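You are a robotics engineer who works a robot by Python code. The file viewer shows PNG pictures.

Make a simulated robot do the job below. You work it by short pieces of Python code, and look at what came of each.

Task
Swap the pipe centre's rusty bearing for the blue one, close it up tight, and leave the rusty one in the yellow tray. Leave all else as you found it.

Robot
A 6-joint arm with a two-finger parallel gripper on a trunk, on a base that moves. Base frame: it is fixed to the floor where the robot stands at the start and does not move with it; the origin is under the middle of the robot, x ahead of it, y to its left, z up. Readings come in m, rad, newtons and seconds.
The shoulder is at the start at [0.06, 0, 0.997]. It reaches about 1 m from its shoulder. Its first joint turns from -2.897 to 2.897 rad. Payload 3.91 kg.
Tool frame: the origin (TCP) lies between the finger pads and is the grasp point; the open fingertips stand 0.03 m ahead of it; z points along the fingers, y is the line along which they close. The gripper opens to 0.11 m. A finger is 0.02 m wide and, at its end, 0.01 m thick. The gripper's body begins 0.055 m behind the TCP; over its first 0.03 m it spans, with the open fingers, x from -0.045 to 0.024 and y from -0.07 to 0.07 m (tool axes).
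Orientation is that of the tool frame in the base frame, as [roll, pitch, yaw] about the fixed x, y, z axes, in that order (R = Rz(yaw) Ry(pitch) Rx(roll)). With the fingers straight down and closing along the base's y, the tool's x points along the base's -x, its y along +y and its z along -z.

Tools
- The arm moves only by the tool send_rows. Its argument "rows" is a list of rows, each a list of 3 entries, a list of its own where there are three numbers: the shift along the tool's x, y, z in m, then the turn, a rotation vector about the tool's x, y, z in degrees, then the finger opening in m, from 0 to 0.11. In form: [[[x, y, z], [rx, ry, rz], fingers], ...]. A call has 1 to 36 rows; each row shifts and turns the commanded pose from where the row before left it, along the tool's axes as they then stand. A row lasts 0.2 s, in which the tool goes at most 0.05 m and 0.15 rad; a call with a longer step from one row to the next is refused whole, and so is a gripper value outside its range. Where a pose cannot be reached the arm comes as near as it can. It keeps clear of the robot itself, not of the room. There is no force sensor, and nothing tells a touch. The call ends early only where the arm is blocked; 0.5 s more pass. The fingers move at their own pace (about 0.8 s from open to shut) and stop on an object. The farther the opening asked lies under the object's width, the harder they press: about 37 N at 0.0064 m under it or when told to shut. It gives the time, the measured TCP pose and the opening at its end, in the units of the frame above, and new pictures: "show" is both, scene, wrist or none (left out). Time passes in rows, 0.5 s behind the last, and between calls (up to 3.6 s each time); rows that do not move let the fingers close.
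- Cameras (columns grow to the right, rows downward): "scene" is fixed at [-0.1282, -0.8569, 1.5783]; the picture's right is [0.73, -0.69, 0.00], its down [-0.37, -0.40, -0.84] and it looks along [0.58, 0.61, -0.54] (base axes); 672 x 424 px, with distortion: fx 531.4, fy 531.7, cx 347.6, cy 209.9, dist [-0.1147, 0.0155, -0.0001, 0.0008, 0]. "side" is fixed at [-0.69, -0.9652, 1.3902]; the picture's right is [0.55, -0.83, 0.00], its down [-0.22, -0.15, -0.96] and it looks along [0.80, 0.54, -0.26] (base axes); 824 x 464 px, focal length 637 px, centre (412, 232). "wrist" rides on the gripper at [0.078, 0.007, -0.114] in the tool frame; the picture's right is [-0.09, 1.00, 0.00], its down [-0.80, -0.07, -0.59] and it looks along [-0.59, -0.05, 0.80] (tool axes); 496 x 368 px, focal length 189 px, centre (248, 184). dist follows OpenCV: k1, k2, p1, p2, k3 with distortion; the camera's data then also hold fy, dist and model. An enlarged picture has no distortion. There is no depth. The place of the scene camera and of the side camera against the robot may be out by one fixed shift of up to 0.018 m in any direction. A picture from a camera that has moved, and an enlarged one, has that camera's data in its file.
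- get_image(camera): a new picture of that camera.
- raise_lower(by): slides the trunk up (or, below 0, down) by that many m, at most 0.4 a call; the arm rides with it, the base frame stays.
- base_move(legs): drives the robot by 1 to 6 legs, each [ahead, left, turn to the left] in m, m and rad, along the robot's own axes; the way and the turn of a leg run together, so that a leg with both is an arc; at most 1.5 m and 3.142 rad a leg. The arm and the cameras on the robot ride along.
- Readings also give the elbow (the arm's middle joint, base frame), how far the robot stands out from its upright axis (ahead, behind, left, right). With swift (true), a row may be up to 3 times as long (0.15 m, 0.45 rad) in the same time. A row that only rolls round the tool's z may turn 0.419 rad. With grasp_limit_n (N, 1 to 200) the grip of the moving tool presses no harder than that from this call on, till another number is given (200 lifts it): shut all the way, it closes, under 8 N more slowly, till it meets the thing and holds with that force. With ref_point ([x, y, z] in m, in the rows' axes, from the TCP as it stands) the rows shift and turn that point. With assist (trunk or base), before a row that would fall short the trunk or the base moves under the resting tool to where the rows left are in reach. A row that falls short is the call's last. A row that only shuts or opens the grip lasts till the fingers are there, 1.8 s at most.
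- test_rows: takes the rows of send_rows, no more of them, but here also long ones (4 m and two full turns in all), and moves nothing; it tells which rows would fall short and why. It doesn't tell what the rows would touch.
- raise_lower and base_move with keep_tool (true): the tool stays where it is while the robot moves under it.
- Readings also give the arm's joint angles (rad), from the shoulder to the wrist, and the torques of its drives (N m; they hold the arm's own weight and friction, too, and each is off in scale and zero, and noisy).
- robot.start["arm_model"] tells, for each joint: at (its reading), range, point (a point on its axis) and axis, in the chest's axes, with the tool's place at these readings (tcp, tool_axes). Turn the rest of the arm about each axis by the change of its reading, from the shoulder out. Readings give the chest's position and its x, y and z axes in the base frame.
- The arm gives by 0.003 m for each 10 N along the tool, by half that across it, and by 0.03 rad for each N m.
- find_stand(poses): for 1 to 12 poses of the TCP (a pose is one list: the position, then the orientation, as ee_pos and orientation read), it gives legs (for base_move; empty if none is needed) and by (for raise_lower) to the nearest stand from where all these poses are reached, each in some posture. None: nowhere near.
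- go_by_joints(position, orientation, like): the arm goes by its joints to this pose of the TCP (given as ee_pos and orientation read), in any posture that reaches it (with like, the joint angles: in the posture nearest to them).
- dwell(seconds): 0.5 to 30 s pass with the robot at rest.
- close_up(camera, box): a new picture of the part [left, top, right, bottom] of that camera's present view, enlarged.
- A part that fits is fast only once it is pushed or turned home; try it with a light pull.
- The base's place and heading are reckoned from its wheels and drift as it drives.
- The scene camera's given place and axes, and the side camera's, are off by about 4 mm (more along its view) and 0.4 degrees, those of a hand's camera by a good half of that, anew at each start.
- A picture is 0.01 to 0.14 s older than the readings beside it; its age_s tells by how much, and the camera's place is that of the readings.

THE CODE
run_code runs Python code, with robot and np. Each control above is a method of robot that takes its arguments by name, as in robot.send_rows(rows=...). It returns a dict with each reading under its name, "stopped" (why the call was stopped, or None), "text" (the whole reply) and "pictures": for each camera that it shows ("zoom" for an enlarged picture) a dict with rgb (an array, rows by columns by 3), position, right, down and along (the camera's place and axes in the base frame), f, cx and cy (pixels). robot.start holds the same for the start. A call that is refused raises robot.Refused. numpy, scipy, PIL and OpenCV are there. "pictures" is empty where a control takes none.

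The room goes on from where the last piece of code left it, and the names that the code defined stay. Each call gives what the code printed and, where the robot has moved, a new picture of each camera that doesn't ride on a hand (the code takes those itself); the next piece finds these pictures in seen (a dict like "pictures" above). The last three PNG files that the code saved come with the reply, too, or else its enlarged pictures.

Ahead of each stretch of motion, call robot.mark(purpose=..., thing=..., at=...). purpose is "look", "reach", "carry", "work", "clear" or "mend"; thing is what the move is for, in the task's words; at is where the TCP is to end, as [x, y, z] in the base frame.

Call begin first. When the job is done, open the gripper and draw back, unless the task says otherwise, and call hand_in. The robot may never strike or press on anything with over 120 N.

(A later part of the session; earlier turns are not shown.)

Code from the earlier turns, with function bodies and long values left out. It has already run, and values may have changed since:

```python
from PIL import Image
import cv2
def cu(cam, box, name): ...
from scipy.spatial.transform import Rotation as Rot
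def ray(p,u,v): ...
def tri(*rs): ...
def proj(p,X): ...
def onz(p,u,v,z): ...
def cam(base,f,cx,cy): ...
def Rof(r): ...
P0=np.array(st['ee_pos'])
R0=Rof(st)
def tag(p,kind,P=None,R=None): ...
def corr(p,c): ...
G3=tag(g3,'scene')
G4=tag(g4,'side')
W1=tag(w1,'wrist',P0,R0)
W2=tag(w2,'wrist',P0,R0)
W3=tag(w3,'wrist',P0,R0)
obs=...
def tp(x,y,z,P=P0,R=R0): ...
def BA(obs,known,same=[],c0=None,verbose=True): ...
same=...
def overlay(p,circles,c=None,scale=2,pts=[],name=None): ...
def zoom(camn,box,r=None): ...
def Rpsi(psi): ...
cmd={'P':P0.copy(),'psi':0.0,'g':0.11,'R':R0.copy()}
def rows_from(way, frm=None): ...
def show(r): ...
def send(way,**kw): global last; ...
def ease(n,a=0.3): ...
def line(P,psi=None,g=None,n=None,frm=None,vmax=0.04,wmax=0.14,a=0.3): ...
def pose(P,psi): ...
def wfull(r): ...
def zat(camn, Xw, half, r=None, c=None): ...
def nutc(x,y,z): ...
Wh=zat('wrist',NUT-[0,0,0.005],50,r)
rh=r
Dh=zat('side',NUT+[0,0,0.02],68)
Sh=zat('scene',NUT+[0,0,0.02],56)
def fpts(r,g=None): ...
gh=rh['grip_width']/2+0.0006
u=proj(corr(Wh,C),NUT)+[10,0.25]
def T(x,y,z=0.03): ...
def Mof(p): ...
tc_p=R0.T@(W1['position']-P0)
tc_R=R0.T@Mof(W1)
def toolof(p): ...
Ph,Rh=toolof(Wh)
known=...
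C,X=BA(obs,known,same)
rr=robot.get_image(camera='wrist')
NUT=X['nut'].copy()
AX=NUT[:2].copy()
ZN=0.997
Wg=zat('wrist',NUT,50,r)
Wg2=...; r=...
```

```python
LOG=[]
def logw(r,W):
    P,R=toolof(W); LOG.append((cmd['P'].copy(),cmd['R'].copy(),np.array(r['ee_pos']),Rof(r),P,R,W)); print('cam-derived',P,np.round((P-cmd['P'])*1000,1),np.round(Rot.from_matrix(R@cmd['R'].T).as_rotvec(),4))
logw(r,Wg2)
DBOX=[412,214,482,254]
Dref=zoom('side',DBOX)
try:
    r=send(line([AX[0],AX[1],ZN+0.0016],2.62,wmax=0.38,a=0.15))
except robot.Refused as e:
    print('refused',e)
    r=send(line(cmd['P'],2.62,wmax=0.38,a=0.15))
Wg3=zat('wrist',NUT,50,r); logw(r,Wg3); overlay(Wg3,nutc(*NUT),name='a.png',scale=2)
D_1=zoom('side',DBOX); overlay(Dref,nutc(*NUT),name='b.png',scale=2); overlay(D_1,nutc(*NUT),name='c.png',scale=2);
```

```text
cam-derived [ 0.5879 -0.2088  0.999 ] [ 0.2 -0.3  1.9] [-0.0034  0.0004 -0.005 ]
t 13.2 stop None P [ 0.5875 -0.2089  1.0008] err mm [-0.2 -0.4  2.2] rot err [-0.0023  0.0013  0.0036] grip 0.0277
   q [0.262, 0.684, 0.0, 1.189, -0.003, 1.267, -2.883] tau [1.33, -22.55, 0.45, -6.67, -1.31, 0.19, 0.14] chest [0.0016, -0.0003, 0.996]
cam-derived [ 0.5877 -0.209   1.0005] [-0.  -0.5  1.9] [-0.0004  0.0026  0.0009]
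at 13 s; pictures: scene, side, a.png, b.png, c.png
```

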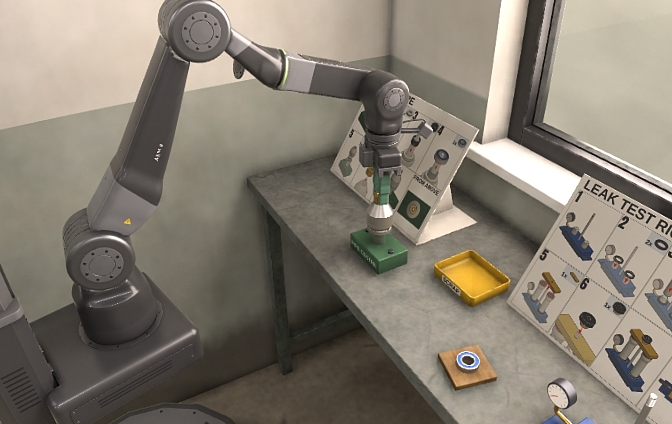

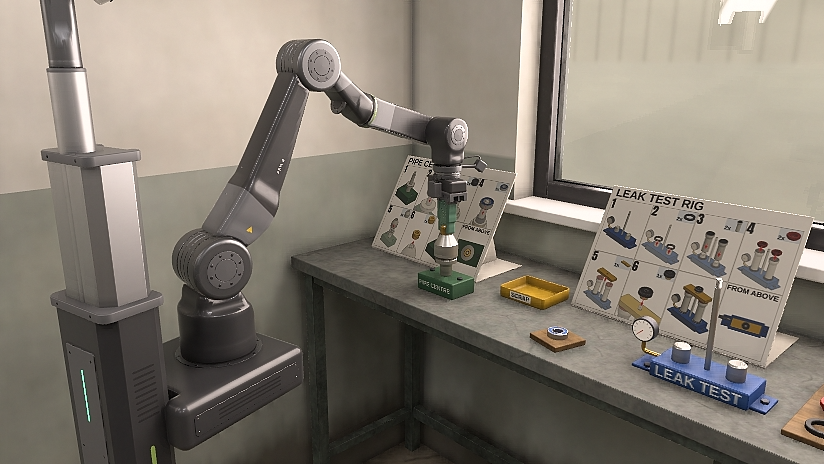

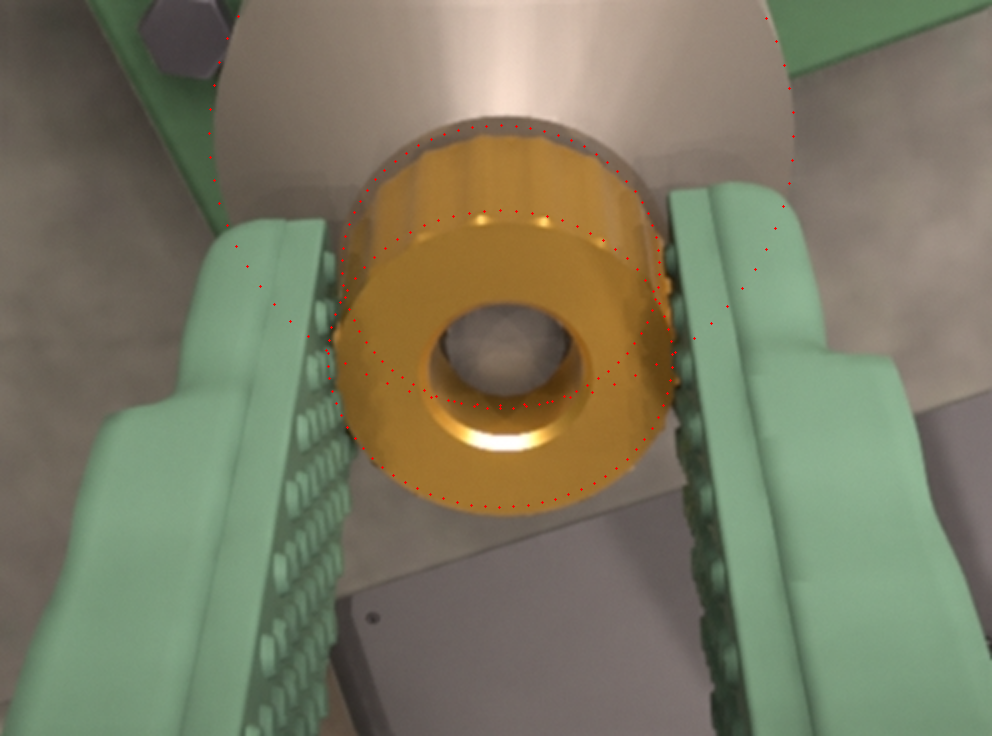

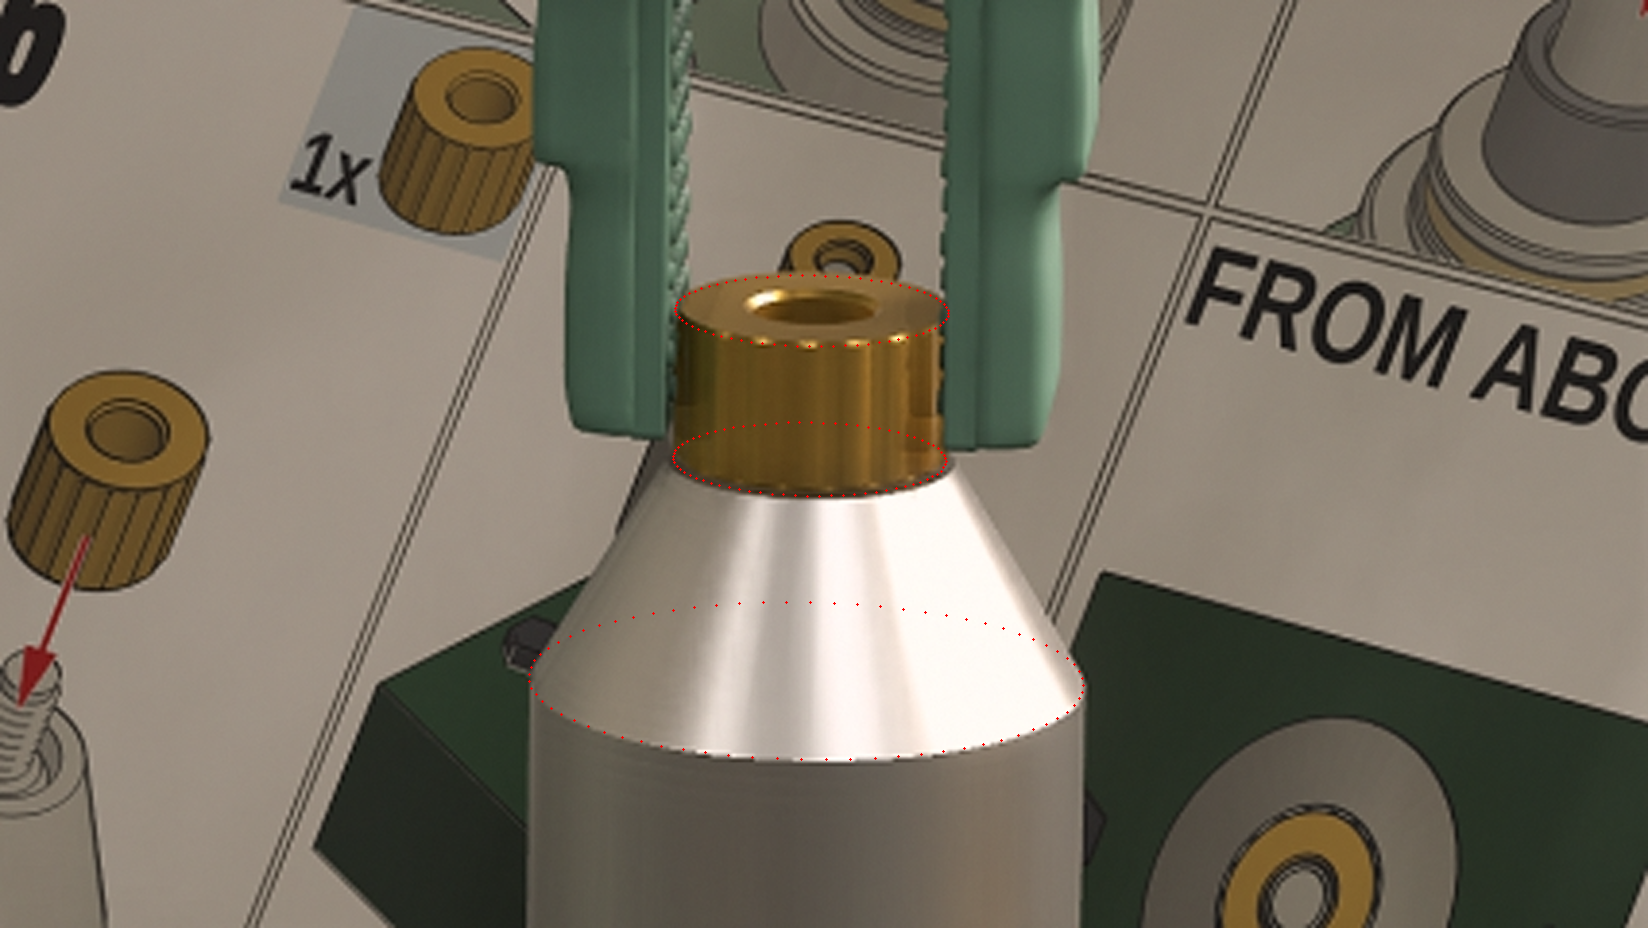

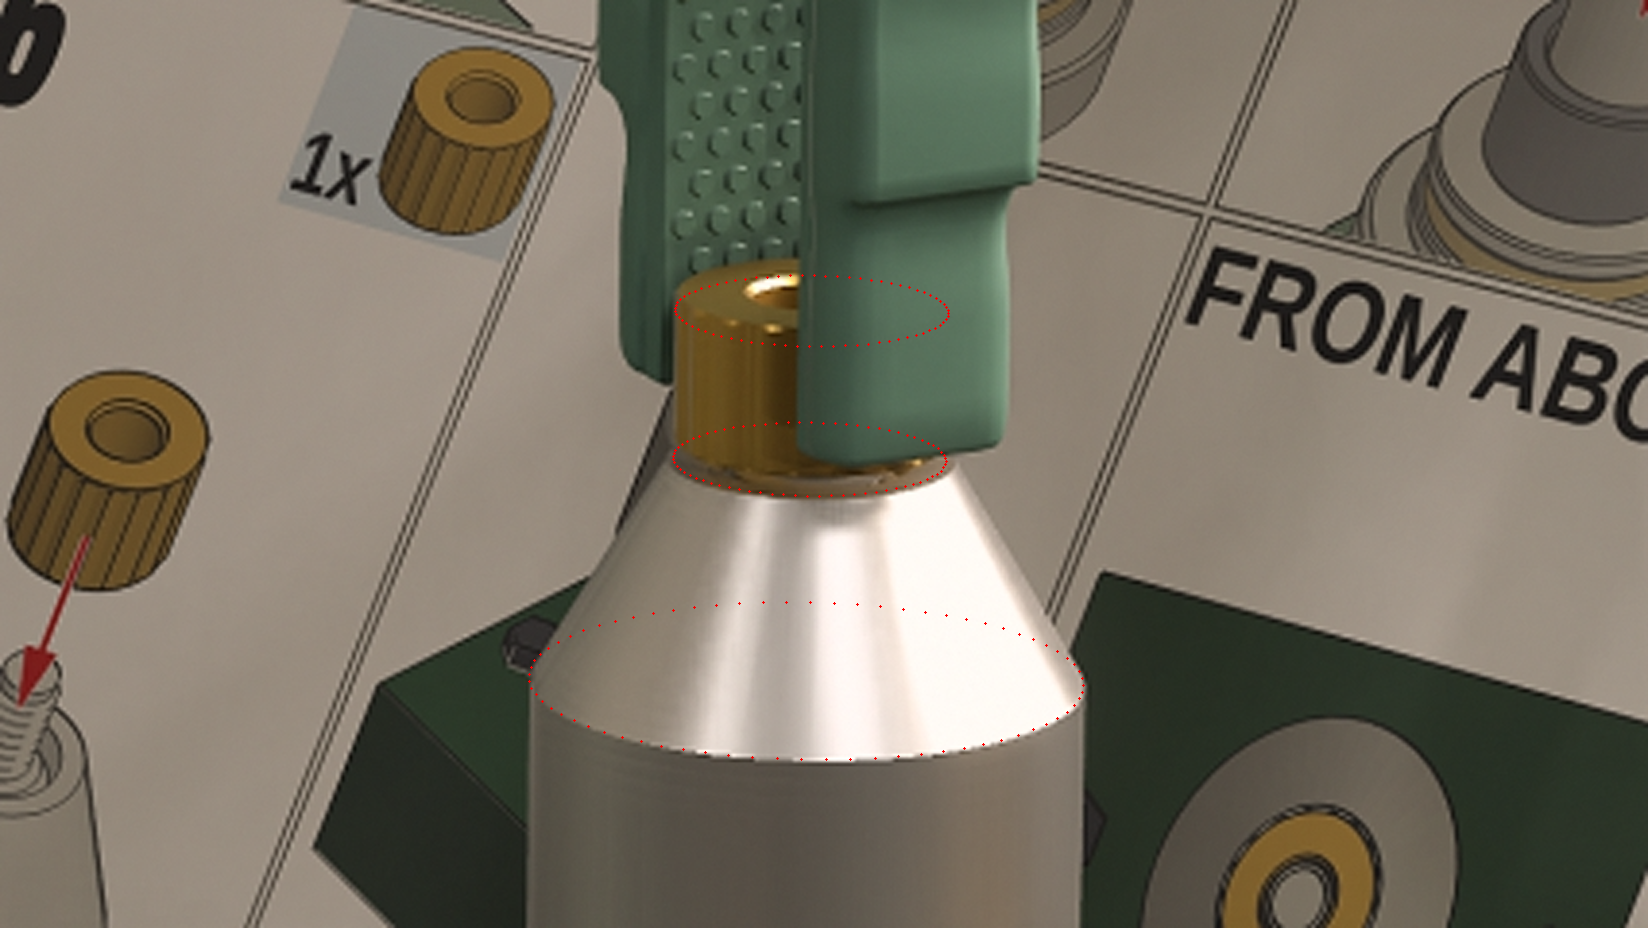

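```python
PA,PB=-3.15,2.64
def unscrew(zgrip,rise,bias):
    Pg=np.array([AX[0],AX[1],zgrip])
    w=[(cmd['P'].copy(),cmd['psi'],0.038)]
    w+=line(Pg,PA,0.038,frm=w[-1],wmax=0.41,a=0.1)
    w+=[(Pg,PA,0.0)]
    r=send(w)
    if r['stopped'] or not 0.025<r['grip_width']<0.03: return r
    z0=r['ee_pos'][2]
    w=line(Pg+[0,0,rise],PB,wmax=0.41,a=0.1)
    n=len(w)
    w=[(p+np.array([0,0,bias*min(1,(i+1)/n*1.5)]),ps,g) for i,(p,ps,g) in enumerate(w)]
    r=send(w); print('rose',(r['ee_pos'][2]-z0)*1000,'commanded',(rise+bias)*1000)
    return r
robot.mark(purpose='work',thing="pipe centre's brass nut",at=[float(AX[0]),float(AX[1]),ZN+0.005])
r=unscrew(ZN+0.0017,0.0018,0.002)
Wg3=zat('wrist',NUT,50,r); logw(r,Wg3); overlay(Wg3,nutc(*NUT),name='a.png',scale=2)
D_2=zoom('side',DBOX); overlay(D_2,nutc(*NUT),name='c.png',scale=2);
```

```text
t 17.9 stop None P [ 0.5876 -0.2071  1.0001] err mm [-0.1  1.4  1.4] rot err [-0.0036 -0.001   0.0004] grip 0.0276
   q [0.262, 0.684, 0.0, 1.192, -0.003, 1.264, 2.89] tau [1.09, -22.91, 0.11, -7.87, -1.17, -0.12, 0.2] chest [0.0015, -0.0005, 0.996]
t 21.5 stop None P [ 0.5883 -0.2086  1.0014] err mm [ 0.6 -0.1 -1.1] rot err [0.0019 0.0047 0.0026] grip 0.0276
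   q [0.262, 0.684, 0.0, 1.187, -0.002, 1.274, -2.904] tau [1.59, -24.64, 0.23, -9.55, -1.87, -0.25, 0.21] chest [0.0016, -0.0004, 0.996]
rose 1.3000000000000789 commanded 3.8
cam-derived [ 0.5868 -0.2074  1.0014] [-0.9  1.1 -1.1] [0.0014 0.0037 0.0036]
at 21 s; pictures: scene, side, a.png, c.png
```

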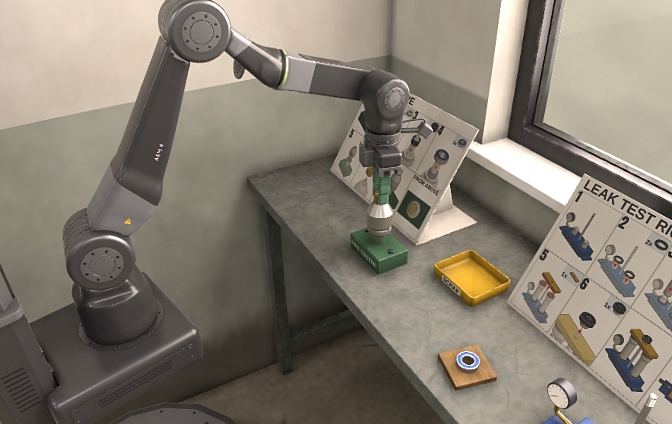

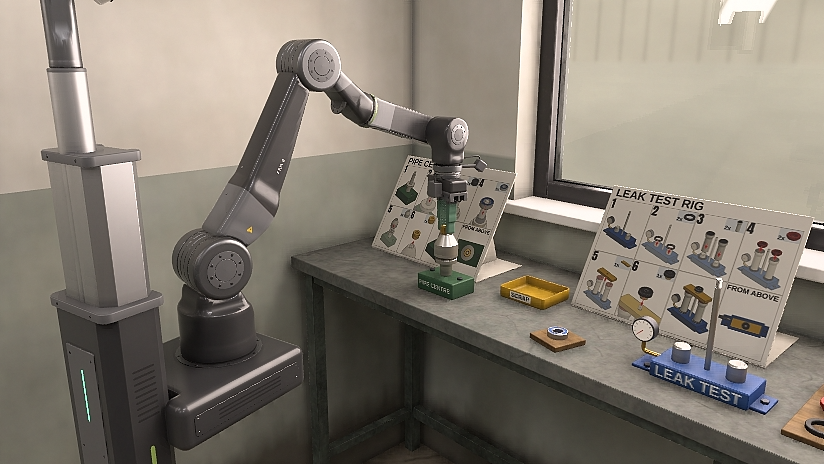

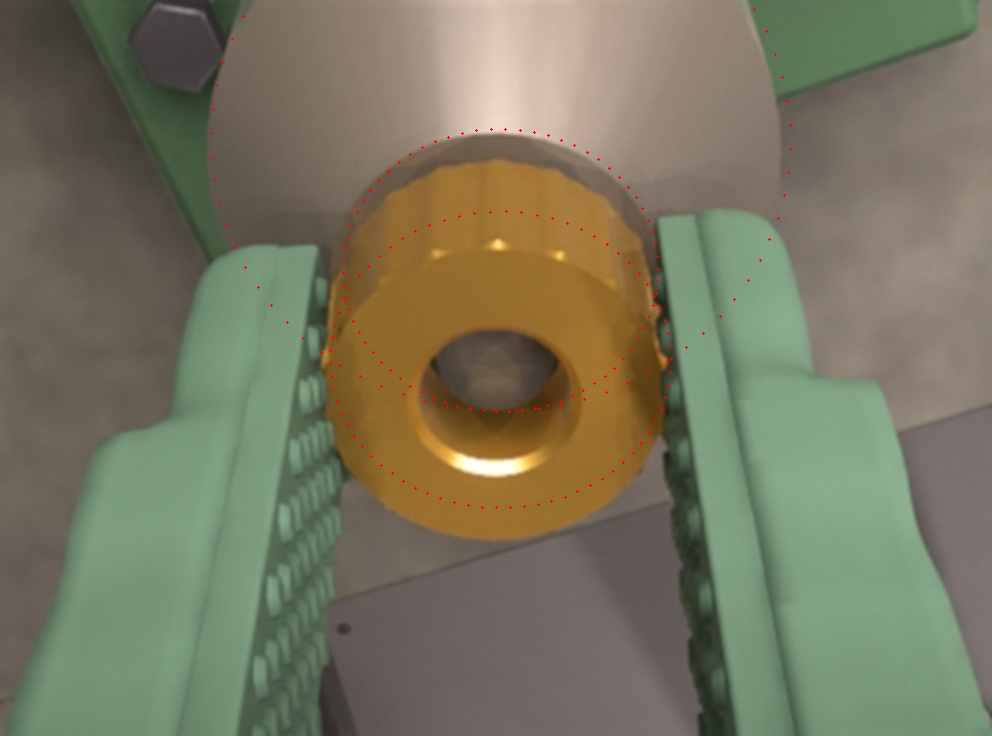

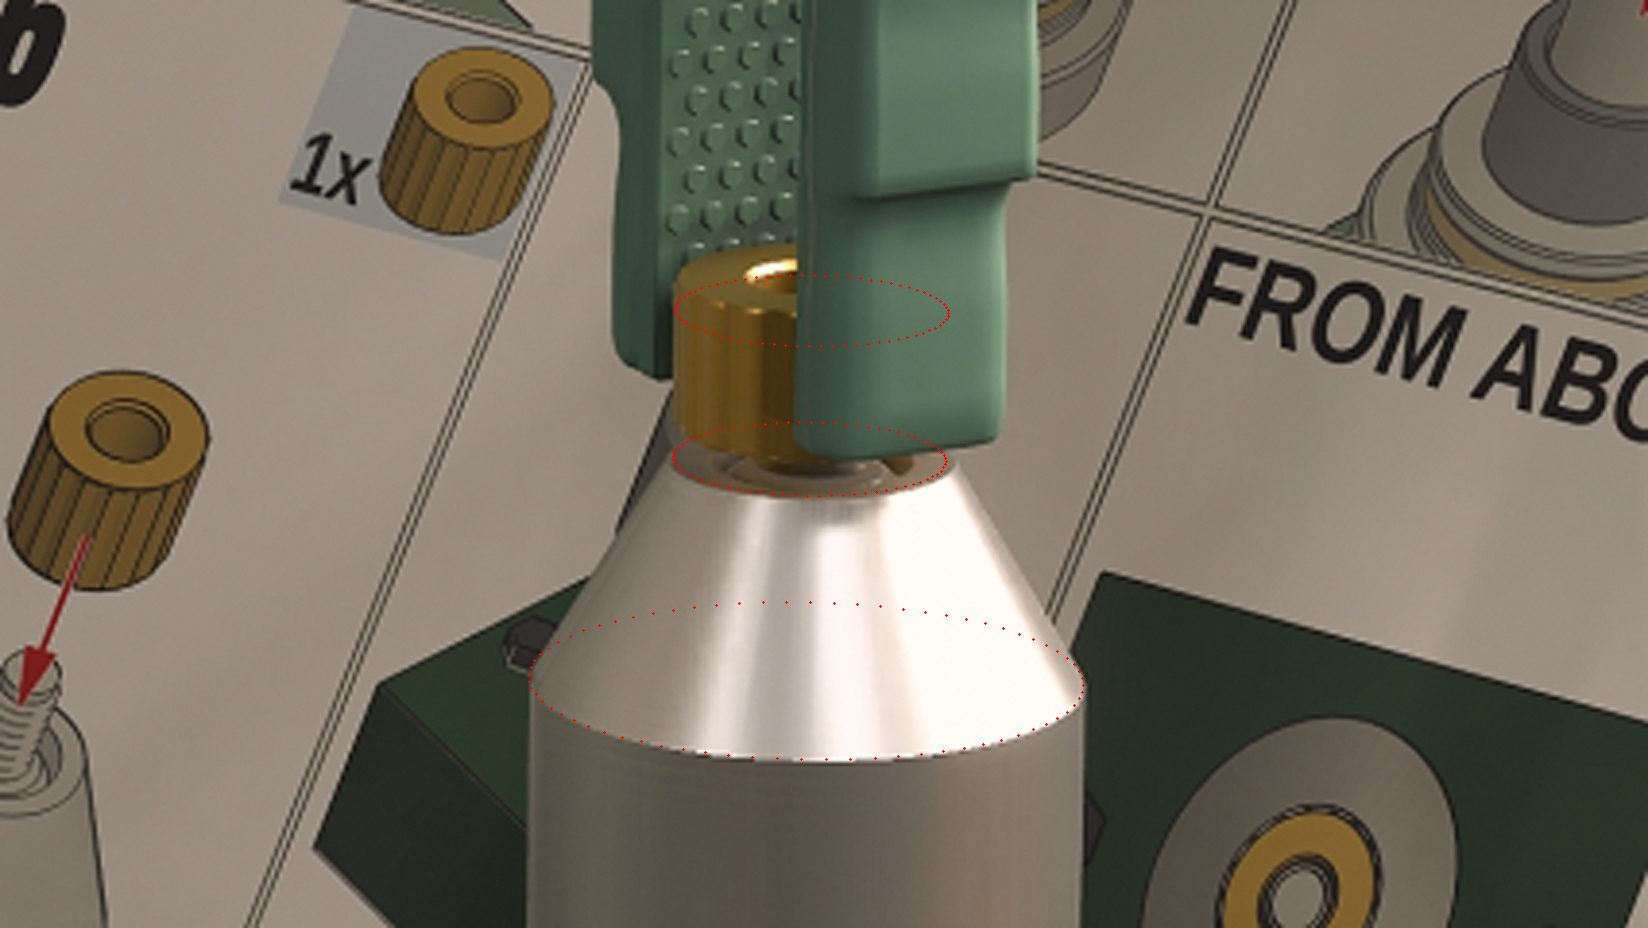

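```python
def crop2(ps,box,name,scale=3):
    ims=[cv2.resize(p['rgb'][box[1]:box[3],box[0]:box[2]],None,fx=scale,fy=scale,interpolation=cv2.INTER_CUBIC) for p in ps]
    im=np.hstack(ims).copy()
    for yy in range(0,im.shape[0],int(round(4.58*2*scale))): im[yy,::6]=(255,0,0)
    Image.fromarray(im).save(name)
r=unscrew(ZN+0.0033,0.0016,0.003)
D_3=zoom('side',DBOX); crop2([Dref,D_1,D_2,D_3],[320,70,440,270],'c.png')
```

```text
t 26.4 stop None P [ 0.5884 -0.209   1.0009] err mm [ 0.7 -0.5  0.6] rot err [ 0.0016 -0.003  -0.0026] grip 0.0277
   q [0.264, 0.682, 0.0, 1.19, 0.002, 1.264, 2.889] tau [0.86, -23.33, 0.47, -7.75, -1.11, -0.11, 0.15] chest [0.0015, -0.0005, 0.996]
t 30.0 stop None P [ 0.5879 -0.2089  1.0029] err mm [ 0.2 -0.4 -2. ] rot err [ 0.0023 -0.0012  0.0056] grip 0.0276
   q [0.262, 0.681, 0.0, 1.189, 0.002, 1.271, -2.909] tau [1.89, -26.7, 0.37, -9.44, -1.92, 0.07, 0.26] chest [0.002, -0.0005, 0.996]
rose 2.0000000000000018 commanded 4.6
at 30 s; pictures: scene, side, c.png
```

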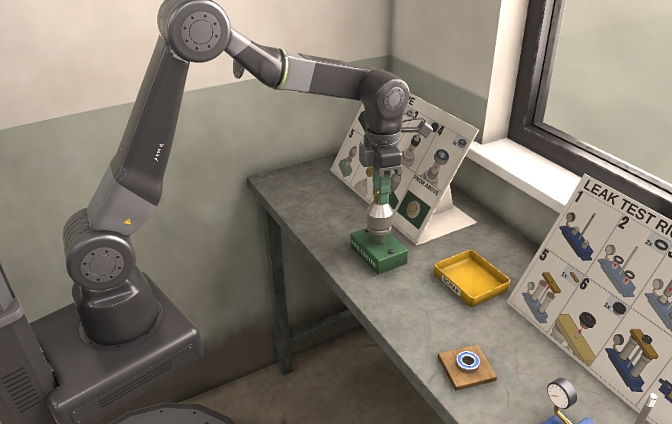

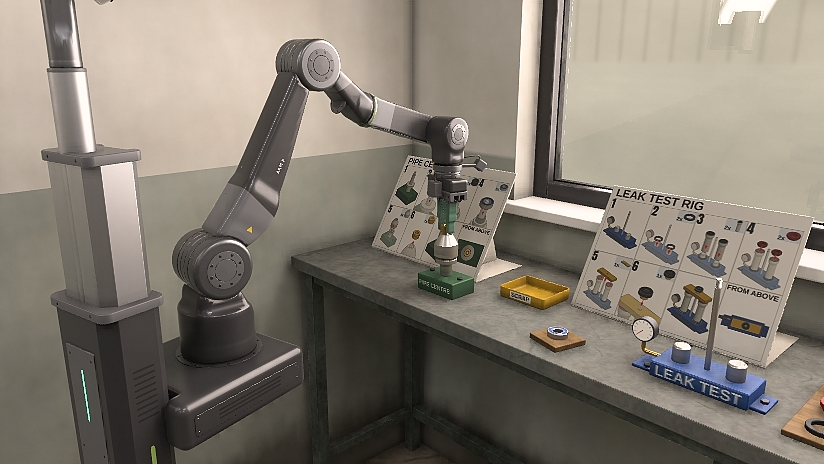

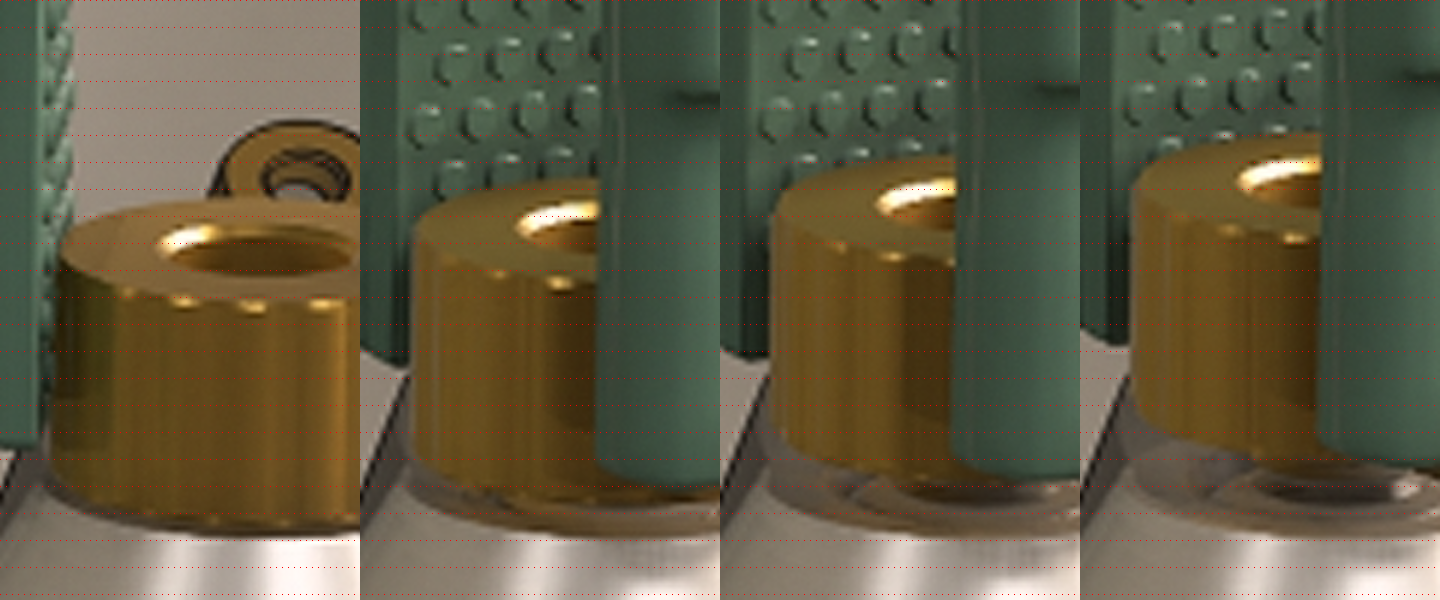

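```python
Ds=[Dref,D_1,D_2,D_3]; k=3
def more():
    global k,r
    robot.mark(purpose='work',thing="pipe centre's brass nut",at=[float(AX[0]),float(AX[1]),ZN+0.00162*(k+1)+0.003])
    r=unscrew(ZN+0.00162*k,0.0016,0.003); k+=1
    Ds.append(zoom('side',DBOX))
    return r['stopped'] is None and (r['ee_pos'][2]-cmd['P'][2])<-0.0013
held=more()
if held: held=more()
print(k,held)
crop2(Ds[-4:],[320,70,440,270],'c.png')
```

```text
t 35.0 stop None P [ 0.5883 -0.209   1.0029] err mm [ 0.6 -0.5  1. ] rot err [ 0.0006 -0.001   0.0014] grip 0.0277
   q [0.262, 0.682, 0.0, 1.185, 0.0, 1.271, 2.887] tau [1.83, -22.65, 0.18, -8.48, -1.52, -0.3, 0.25] chest [0.0015, -0.0003, 0.996]
t 38.7 stop None P [ 0.5879 -0.2094  1.0044] err mm [ 0.2 -0.9 -2.1] rot err [-0.001  -0.0006  0.0016] grip 0.0277
   q [0.262, 0.679, 0.0, 1.185, 0.0, 1.274, -2.904] tau [0.73, -26.31, 0.18, -10.48, -1.84, -0.05, 0.14] chest [0.0012, -0.0015, 0.9957]
rose 1.5000000000000568 commanded 4.6
t 43.4 stop None P [ 0.5877 -0.2089  1.0037] err mm [-0.  -0.4  0.2] rot err [-0.0026  0.     -0.0026] grip 0.0275
   q [0.262, 0.682, 0.0, 1.185, -0.002, 1.272, 2.892] tau [1.67, -23.05, 0.47, -8.04, -1.38, -0.3, 0.24] chest [0.0007, 0.0, 0.9965]
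t 47.1 stop None P [ 0.5872 -0.2088  1.0082] err mm [-0.5 -0.3  0.1] rot err [-0.0024 -0.001   0.0066] grip 0.0274
   q [0.262, 0.675, 0.0, 1.18, -0.002, 1.285, -2.908] tau [0.3, -23.77, 0.19, -8.11, -0.97, -0.2, 0.28] chest [0.0008, -0.0002, 0.9965]
rose 4.4999999999999485 commanded 4.6
5 False
at 47 s; pictures: scene, side, c.png
```

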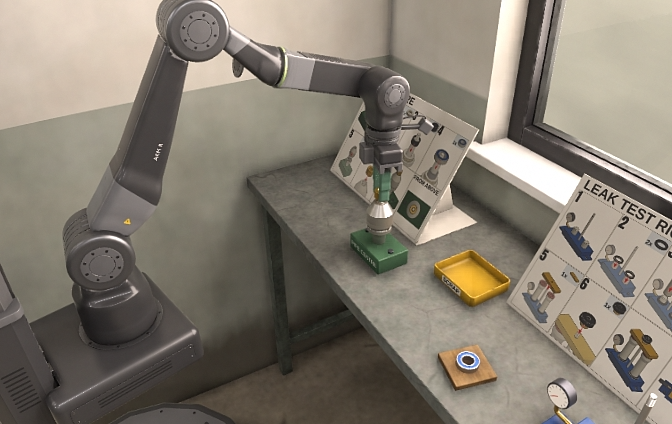

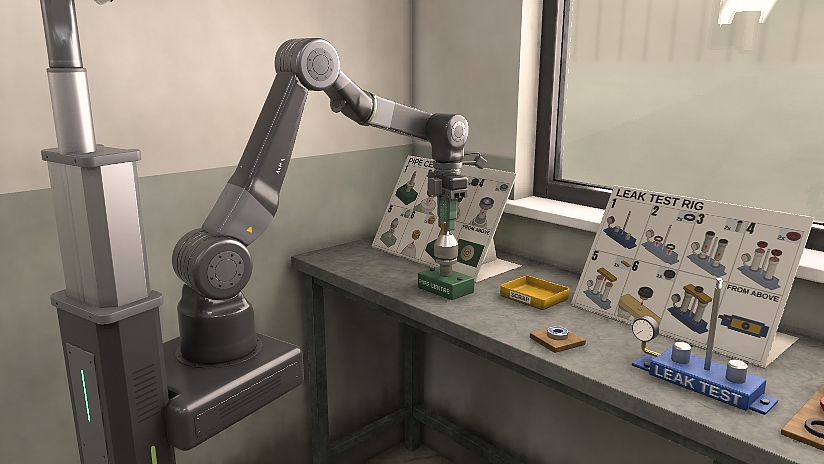

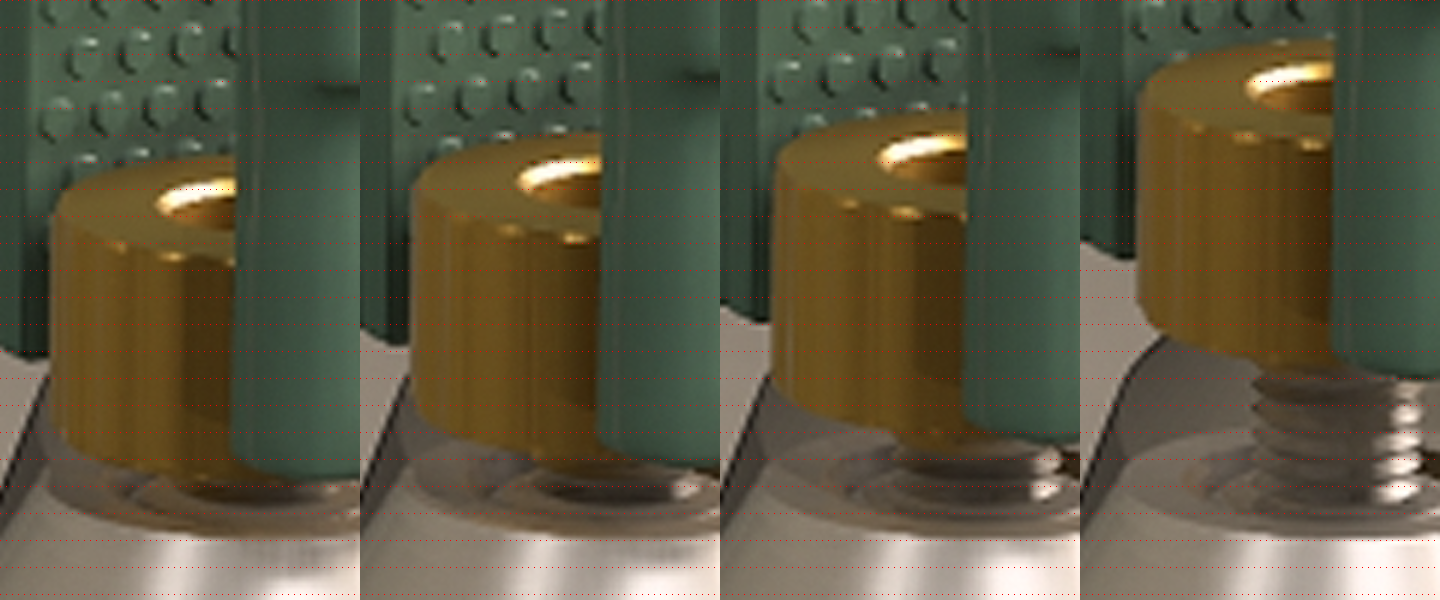

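```python
def curve(pts,rad):
    pts=[np.array(p,float) for p in pts]; out=[pts[0]]
    for i in range(1,len(pts)-1):
        a_,b_,c_=pts[i-1],pts[i],pts[i+1]
        rr=rad[i-1]; ri,ro=(rr if isinstance(rr,tuple) else (rr,rr))
        p0=b_+(a_-b_)/np.linalg.norm(a_-b_)*ri; p1=b_+(c_-b_)/np.linalg.norm(c_-b_)*ro
        out+=list(np.linspace(out[-1],p0,30))[1:]
        out+=[(1-t)**2*p0+2*t*(1-t)*b_+t*t*p1 for t in np.linspace(0,1,40)[1:]]
    out+=list(np.linspace(out[-1],pts[-1],30))[1:]
    out=np.array(out); s=np.r_[0,np.cumsum(np.linalg.norm(np.diff(out,axis=0),axis=1))]
    return out,s
def sm(x): x=np.clip(x,0,1); return 0.5*x+0.5*x*x*(3-2*x)
def flow(pts,rad,psi=None,g=None,pr=(0,1),gr=(0,1),vmax=0.04,v0=0.006,v1=0.004,acc=0.008,frm=None):
    f=frm or (cmd['P'],cmd['psi'],cmd['g'])
    psi=f[1] if psi is None else psi; g=f[2] if g is None else g
    out,s=curve([f[0]]+list(pts),rad); L=s[-1]
    ss=np.linspace(0,L,2000); ds=ss[1]
    ps=f[1]+(psi-f[1])*sm((ss/L-pr[0])/(pr[1]-pr[0])); gs=f[2]+(g-f[2])*np.clip((ss/L-gr[0])/(gr[1]-gr[0]),0,1)
    v=np.minimum(vmax,0.14/np.maximum(np.abs(np.gradient(ps,ds)),1e-6)); v[0]=min(v[0],v0); v[-1]=min(v[-1],v1)
    for i in range(1,len(v)): v[i]=min(v[i],np.sqrt(v[i-1]**2+2*acc*ds))
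    for i in range(len(v)-2,-1,-1): v[i]=min(v[i],np.sqrt(v[i+1]**2+2*acc*0.7*ds))
    t=np.r_[0,np.cumsum(ds/v[1:])]; n=int(np.ceil(t[-1]))
    si=np.interp(np.linspace(0,t[-1],n+1)[1:],t,ss)
    return [(np.array([np.interp(x,s,out[:,j]) for j in range(3)]),float(np.interp(x,ss,ps)),float(np.interp(x,ss,gs))) for x in si]
def box_pts(lo,hi,n=6): return np.array(np.meshgrid(*[np.linspace(a_,b_,n) for a_,b_ in zip(lo,hi)])).reshape(3,-1).T
def hand_pts(g):
    return {'body':np.vstack([box_pts([-.045,-.075,-.12],[.026,.075,-.055],8)]),'cam':box_pts([.055,-.018,-.145],[.115,.032,-.09]),
            'fing':np.vstack([box_pts([-.01,g/2,-.055],[.01,g/2+.013,.03]),box_pts([-.01,-g/2-.013,-.055],[.01,-g/2,.03])])}
def d_cyl(p,c,r_,z0,z1):
    dr=np.hypot(p[:,0]-c[0],p[:,1]-c[1])-r_; dz=np.maximum(z0-p[:,2],p[:,2]-z1)
    return np.where((dr<0)&(dz<0),np.maximum(dr,dz),np.hypot(np.maximum(dr,0),np.maximum(dz,0)))
def d_quad(p,o,e1,e2):
    q=p-o; a_=np.clip(q@e1/(e1@e1),0,1); b_=np.clip(q@e2/(e2@e2),0,1)
    return np.linalg.norm(q-np.outer(a_,e1)-np.outer(b_,e2),axis=1)
EXTRA={}
def clear(way,gheld=None):
    res={}
    e1=X['brd_bl']-X['brd_br']; e2=X['brd_tr']-X['brd_br']
    for P,psi,g in way:
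        for nm,hp in hand_pts(gheld if (gheld and g<gheld) else g).items():
            p=P+hp@Rpsi(psi).T
            ds={'stud':d_cyl(p,AX,0.011,0.9,0.979),'cone':d_cyl(p,AX,0.029,0.86,0.945),'block':d_cyl(p,AX,0.072,0.82,0.866),'board':d_quad(p,X['brd_br'],e1,e2),'board2':d_quad(p,X['lk_bl'],-e1,e2)}
            for k_,(c_,r_,z1) in EXTRA.items(): ds[k_]=d_cyl(p,c_,r_,0.82,z1)
            for k_,d in ds.items(): res[(nm,k_)]=min(res.get((nm,k_),9),float(d.min()))
    print(len(way),'rows',{k_:round(v,3) for k_,v in res.items() if v<0.05})
PSI=0.63
NSPOT=np.array([0.595,-0.04,0.851])
way=flow([[AX[0],AX[1],1.05],[NSPOT[0],NSPOT[1],1.05],NSPOT],[(0.025,0.05),(0.09,0.13)],psi=PSI,pr=(0.05,0.85),v1=0.002)
clear(way,0.028); print(robot.test_rows(rows=rows_from(way))['text'])
robot.mark(purpose='carry',thing="pipe centre's brass nut",at=[float(v) for v in NSPOT])
r=send(way)
Dn=zat('side',NSPOT-[0,0,0.02],68); overlay(Dn,[(NSPOT[0],NSPOT[1],0.820,0.0142),(NSPOT[0],NSPOT[1],0.836,0.0142)],name='a.png',scale=2)
Dst=zoom('side',DBOX); overlay(Dst,nutc(*NUT),name='b.png',scale=2);
```

```text
21 rows {('body', 'block'): 0.047, ('fing', 'stud'): 0.009, ('fing', 'cone'): 0.043}
every row is in reach
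t 51.4 stop None P [ 0.5943 -0.0398  0.8508] err mm [-0.7  0.2 -0.2] rot err [0.0017 0.0037 0.0026] grip 0.0274
   q [-0.047, 0.831, 0.0, 1.422, 0.002, 0.89, -0.588] tau [-0.83, -21.47, 0.24, -6.34, -0.47, -0.45, 0.15] chest [0.0007, 0.0004, 0.9966]
at 51 s; pictures: scene, side, a.png, b.png
```

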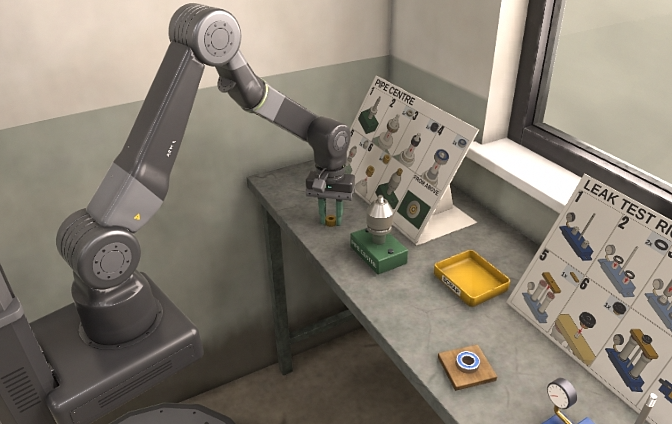

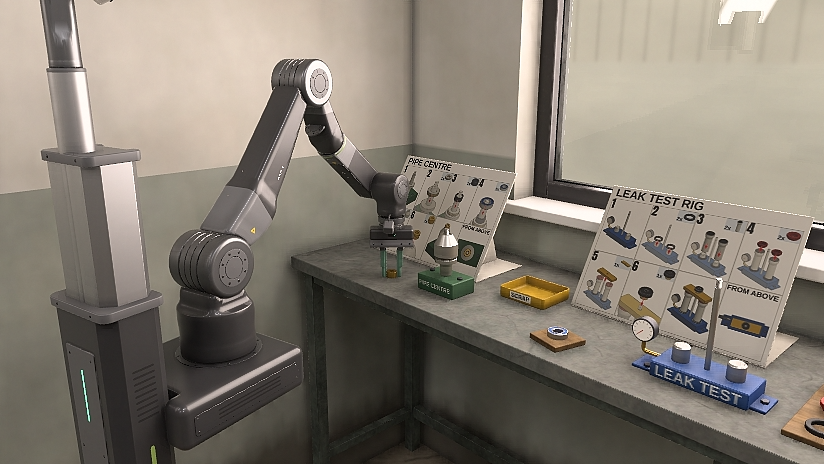

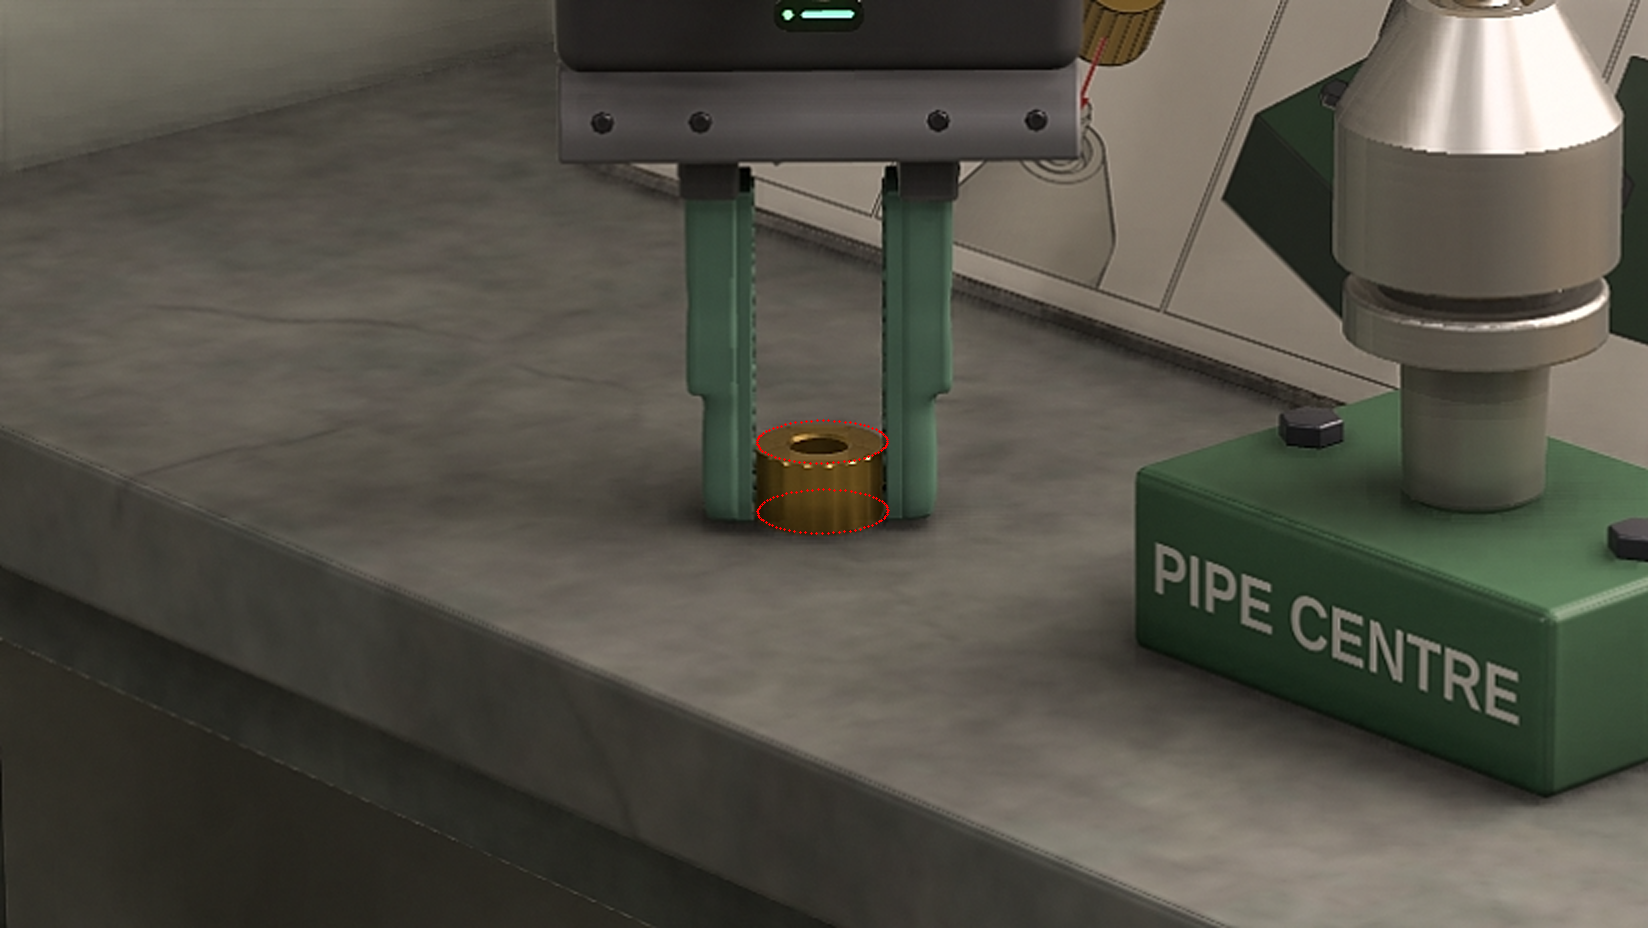

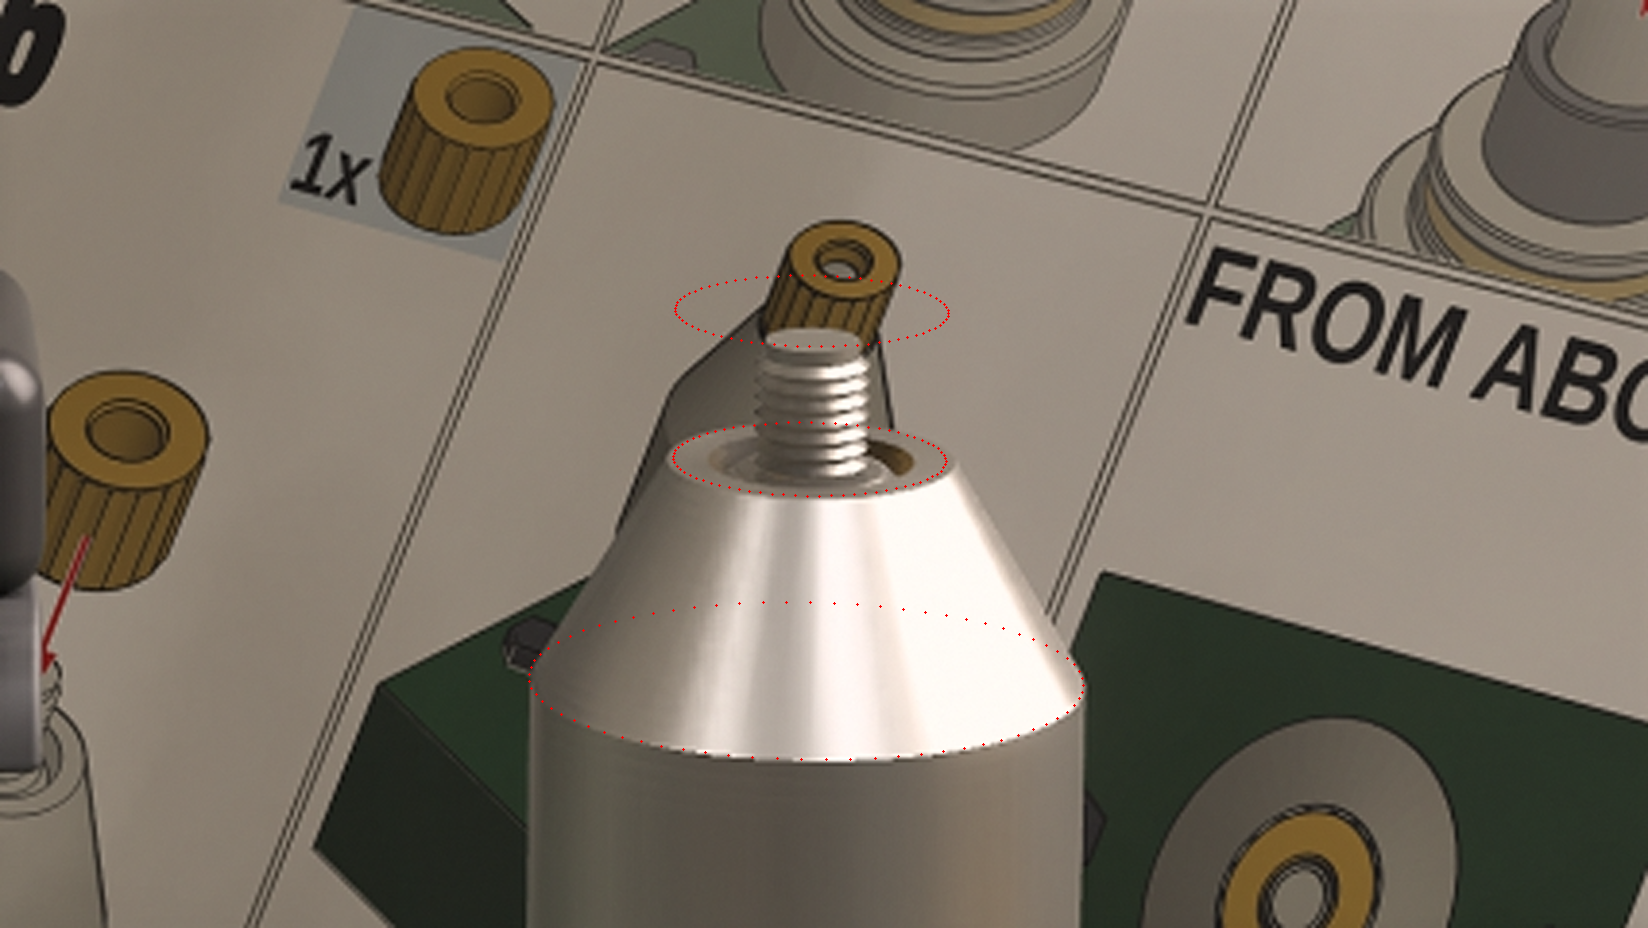

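```python
EXTRA['nut']=(NSPOT[:2].copy(),0.0145,0.837)
robot.mark(purpose='clear',thing="pipe centre's brass nut",at=[float(NSPOT[0]),float(NSPOT[1]),0.87])
r=send([(cmd['P'].copy(),PSI,0.042)])
ZC=0.947
way=flow([[NSPOT[0],NSPOT[1],1.04],[AX[0],AX[1],1.04],[AX[0],AX[1],ZC]],[(0.13,0.09),(0.045,0.05)],g=0.078,gr=(0.1,0.5))
clear(way)
robot.mark(purpose='reach',thing="pipe centre's cone",at=[float(AX[0]),float(AX[1]),ZC])
r=send(way)
Wc=zat('wrist',[AX[0],AX[1],0.955],75,r); logw(r,Wc); overlay(Wc,[(AX[0],AX[1],0.9773,0.005),(AX[0],AX[1],0.9645,0.015),(AX[0],AX[1],0.9405,0.029)],name='a.png',scale=2)
Dn=zat('side',NSPOT-[0,0,0.02],68); overlay(Dn,[(NSPOT[0],NSPOT[1],0.820,0.0142),(NSPOT[0],NSPOT[1],0.836,0.0142)],name='b.png',scale=2);
```

```text
t 52.2 stop None P [ 0.5948 -0.0397  0.8502] err mm [-0.2  0.3 -0.8] rot err [-0.0011  0.0042  0.0006] grip 0.0423
   q [-0.049, 0.833, 0.0, 1.424, 0.0, 0.887, -0.583] tau [-0.58, -23.05, 0.71, -5.46, -0.65, -0.11, 0.31] chest [0.0007, 0.0003, 0.9965]
15 rows {('body', 'stud'): 0.023, ('fing', 'stud'): 0.027, ('fing', 'cone'): 0.01, ('fing', 'nut'): 0.007}
t 55.6 stop None P [ 0.5889 -0.2104  0.9456] err mm [ 1.2 -1.9 -1.4] rot err [0.0017 0.0037 0.0026] grip 0.0784
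   q [0.264, 0.749, 0.0, 1.246, 0.0, 1.148, -0.897] tau [0.65, -24.2, 0.39, -7.33, -0.87, -0.05, 0.22] chest [0.0009, -0.0002, 0.9965]
cam-derived [ 0.5883 -0.2097  0.9457] [ 0.6 -1.2 -1.3] [0.0005 0.0027 0.0015]
at 56 s; pictures: scene, side, a.png, b.png
```

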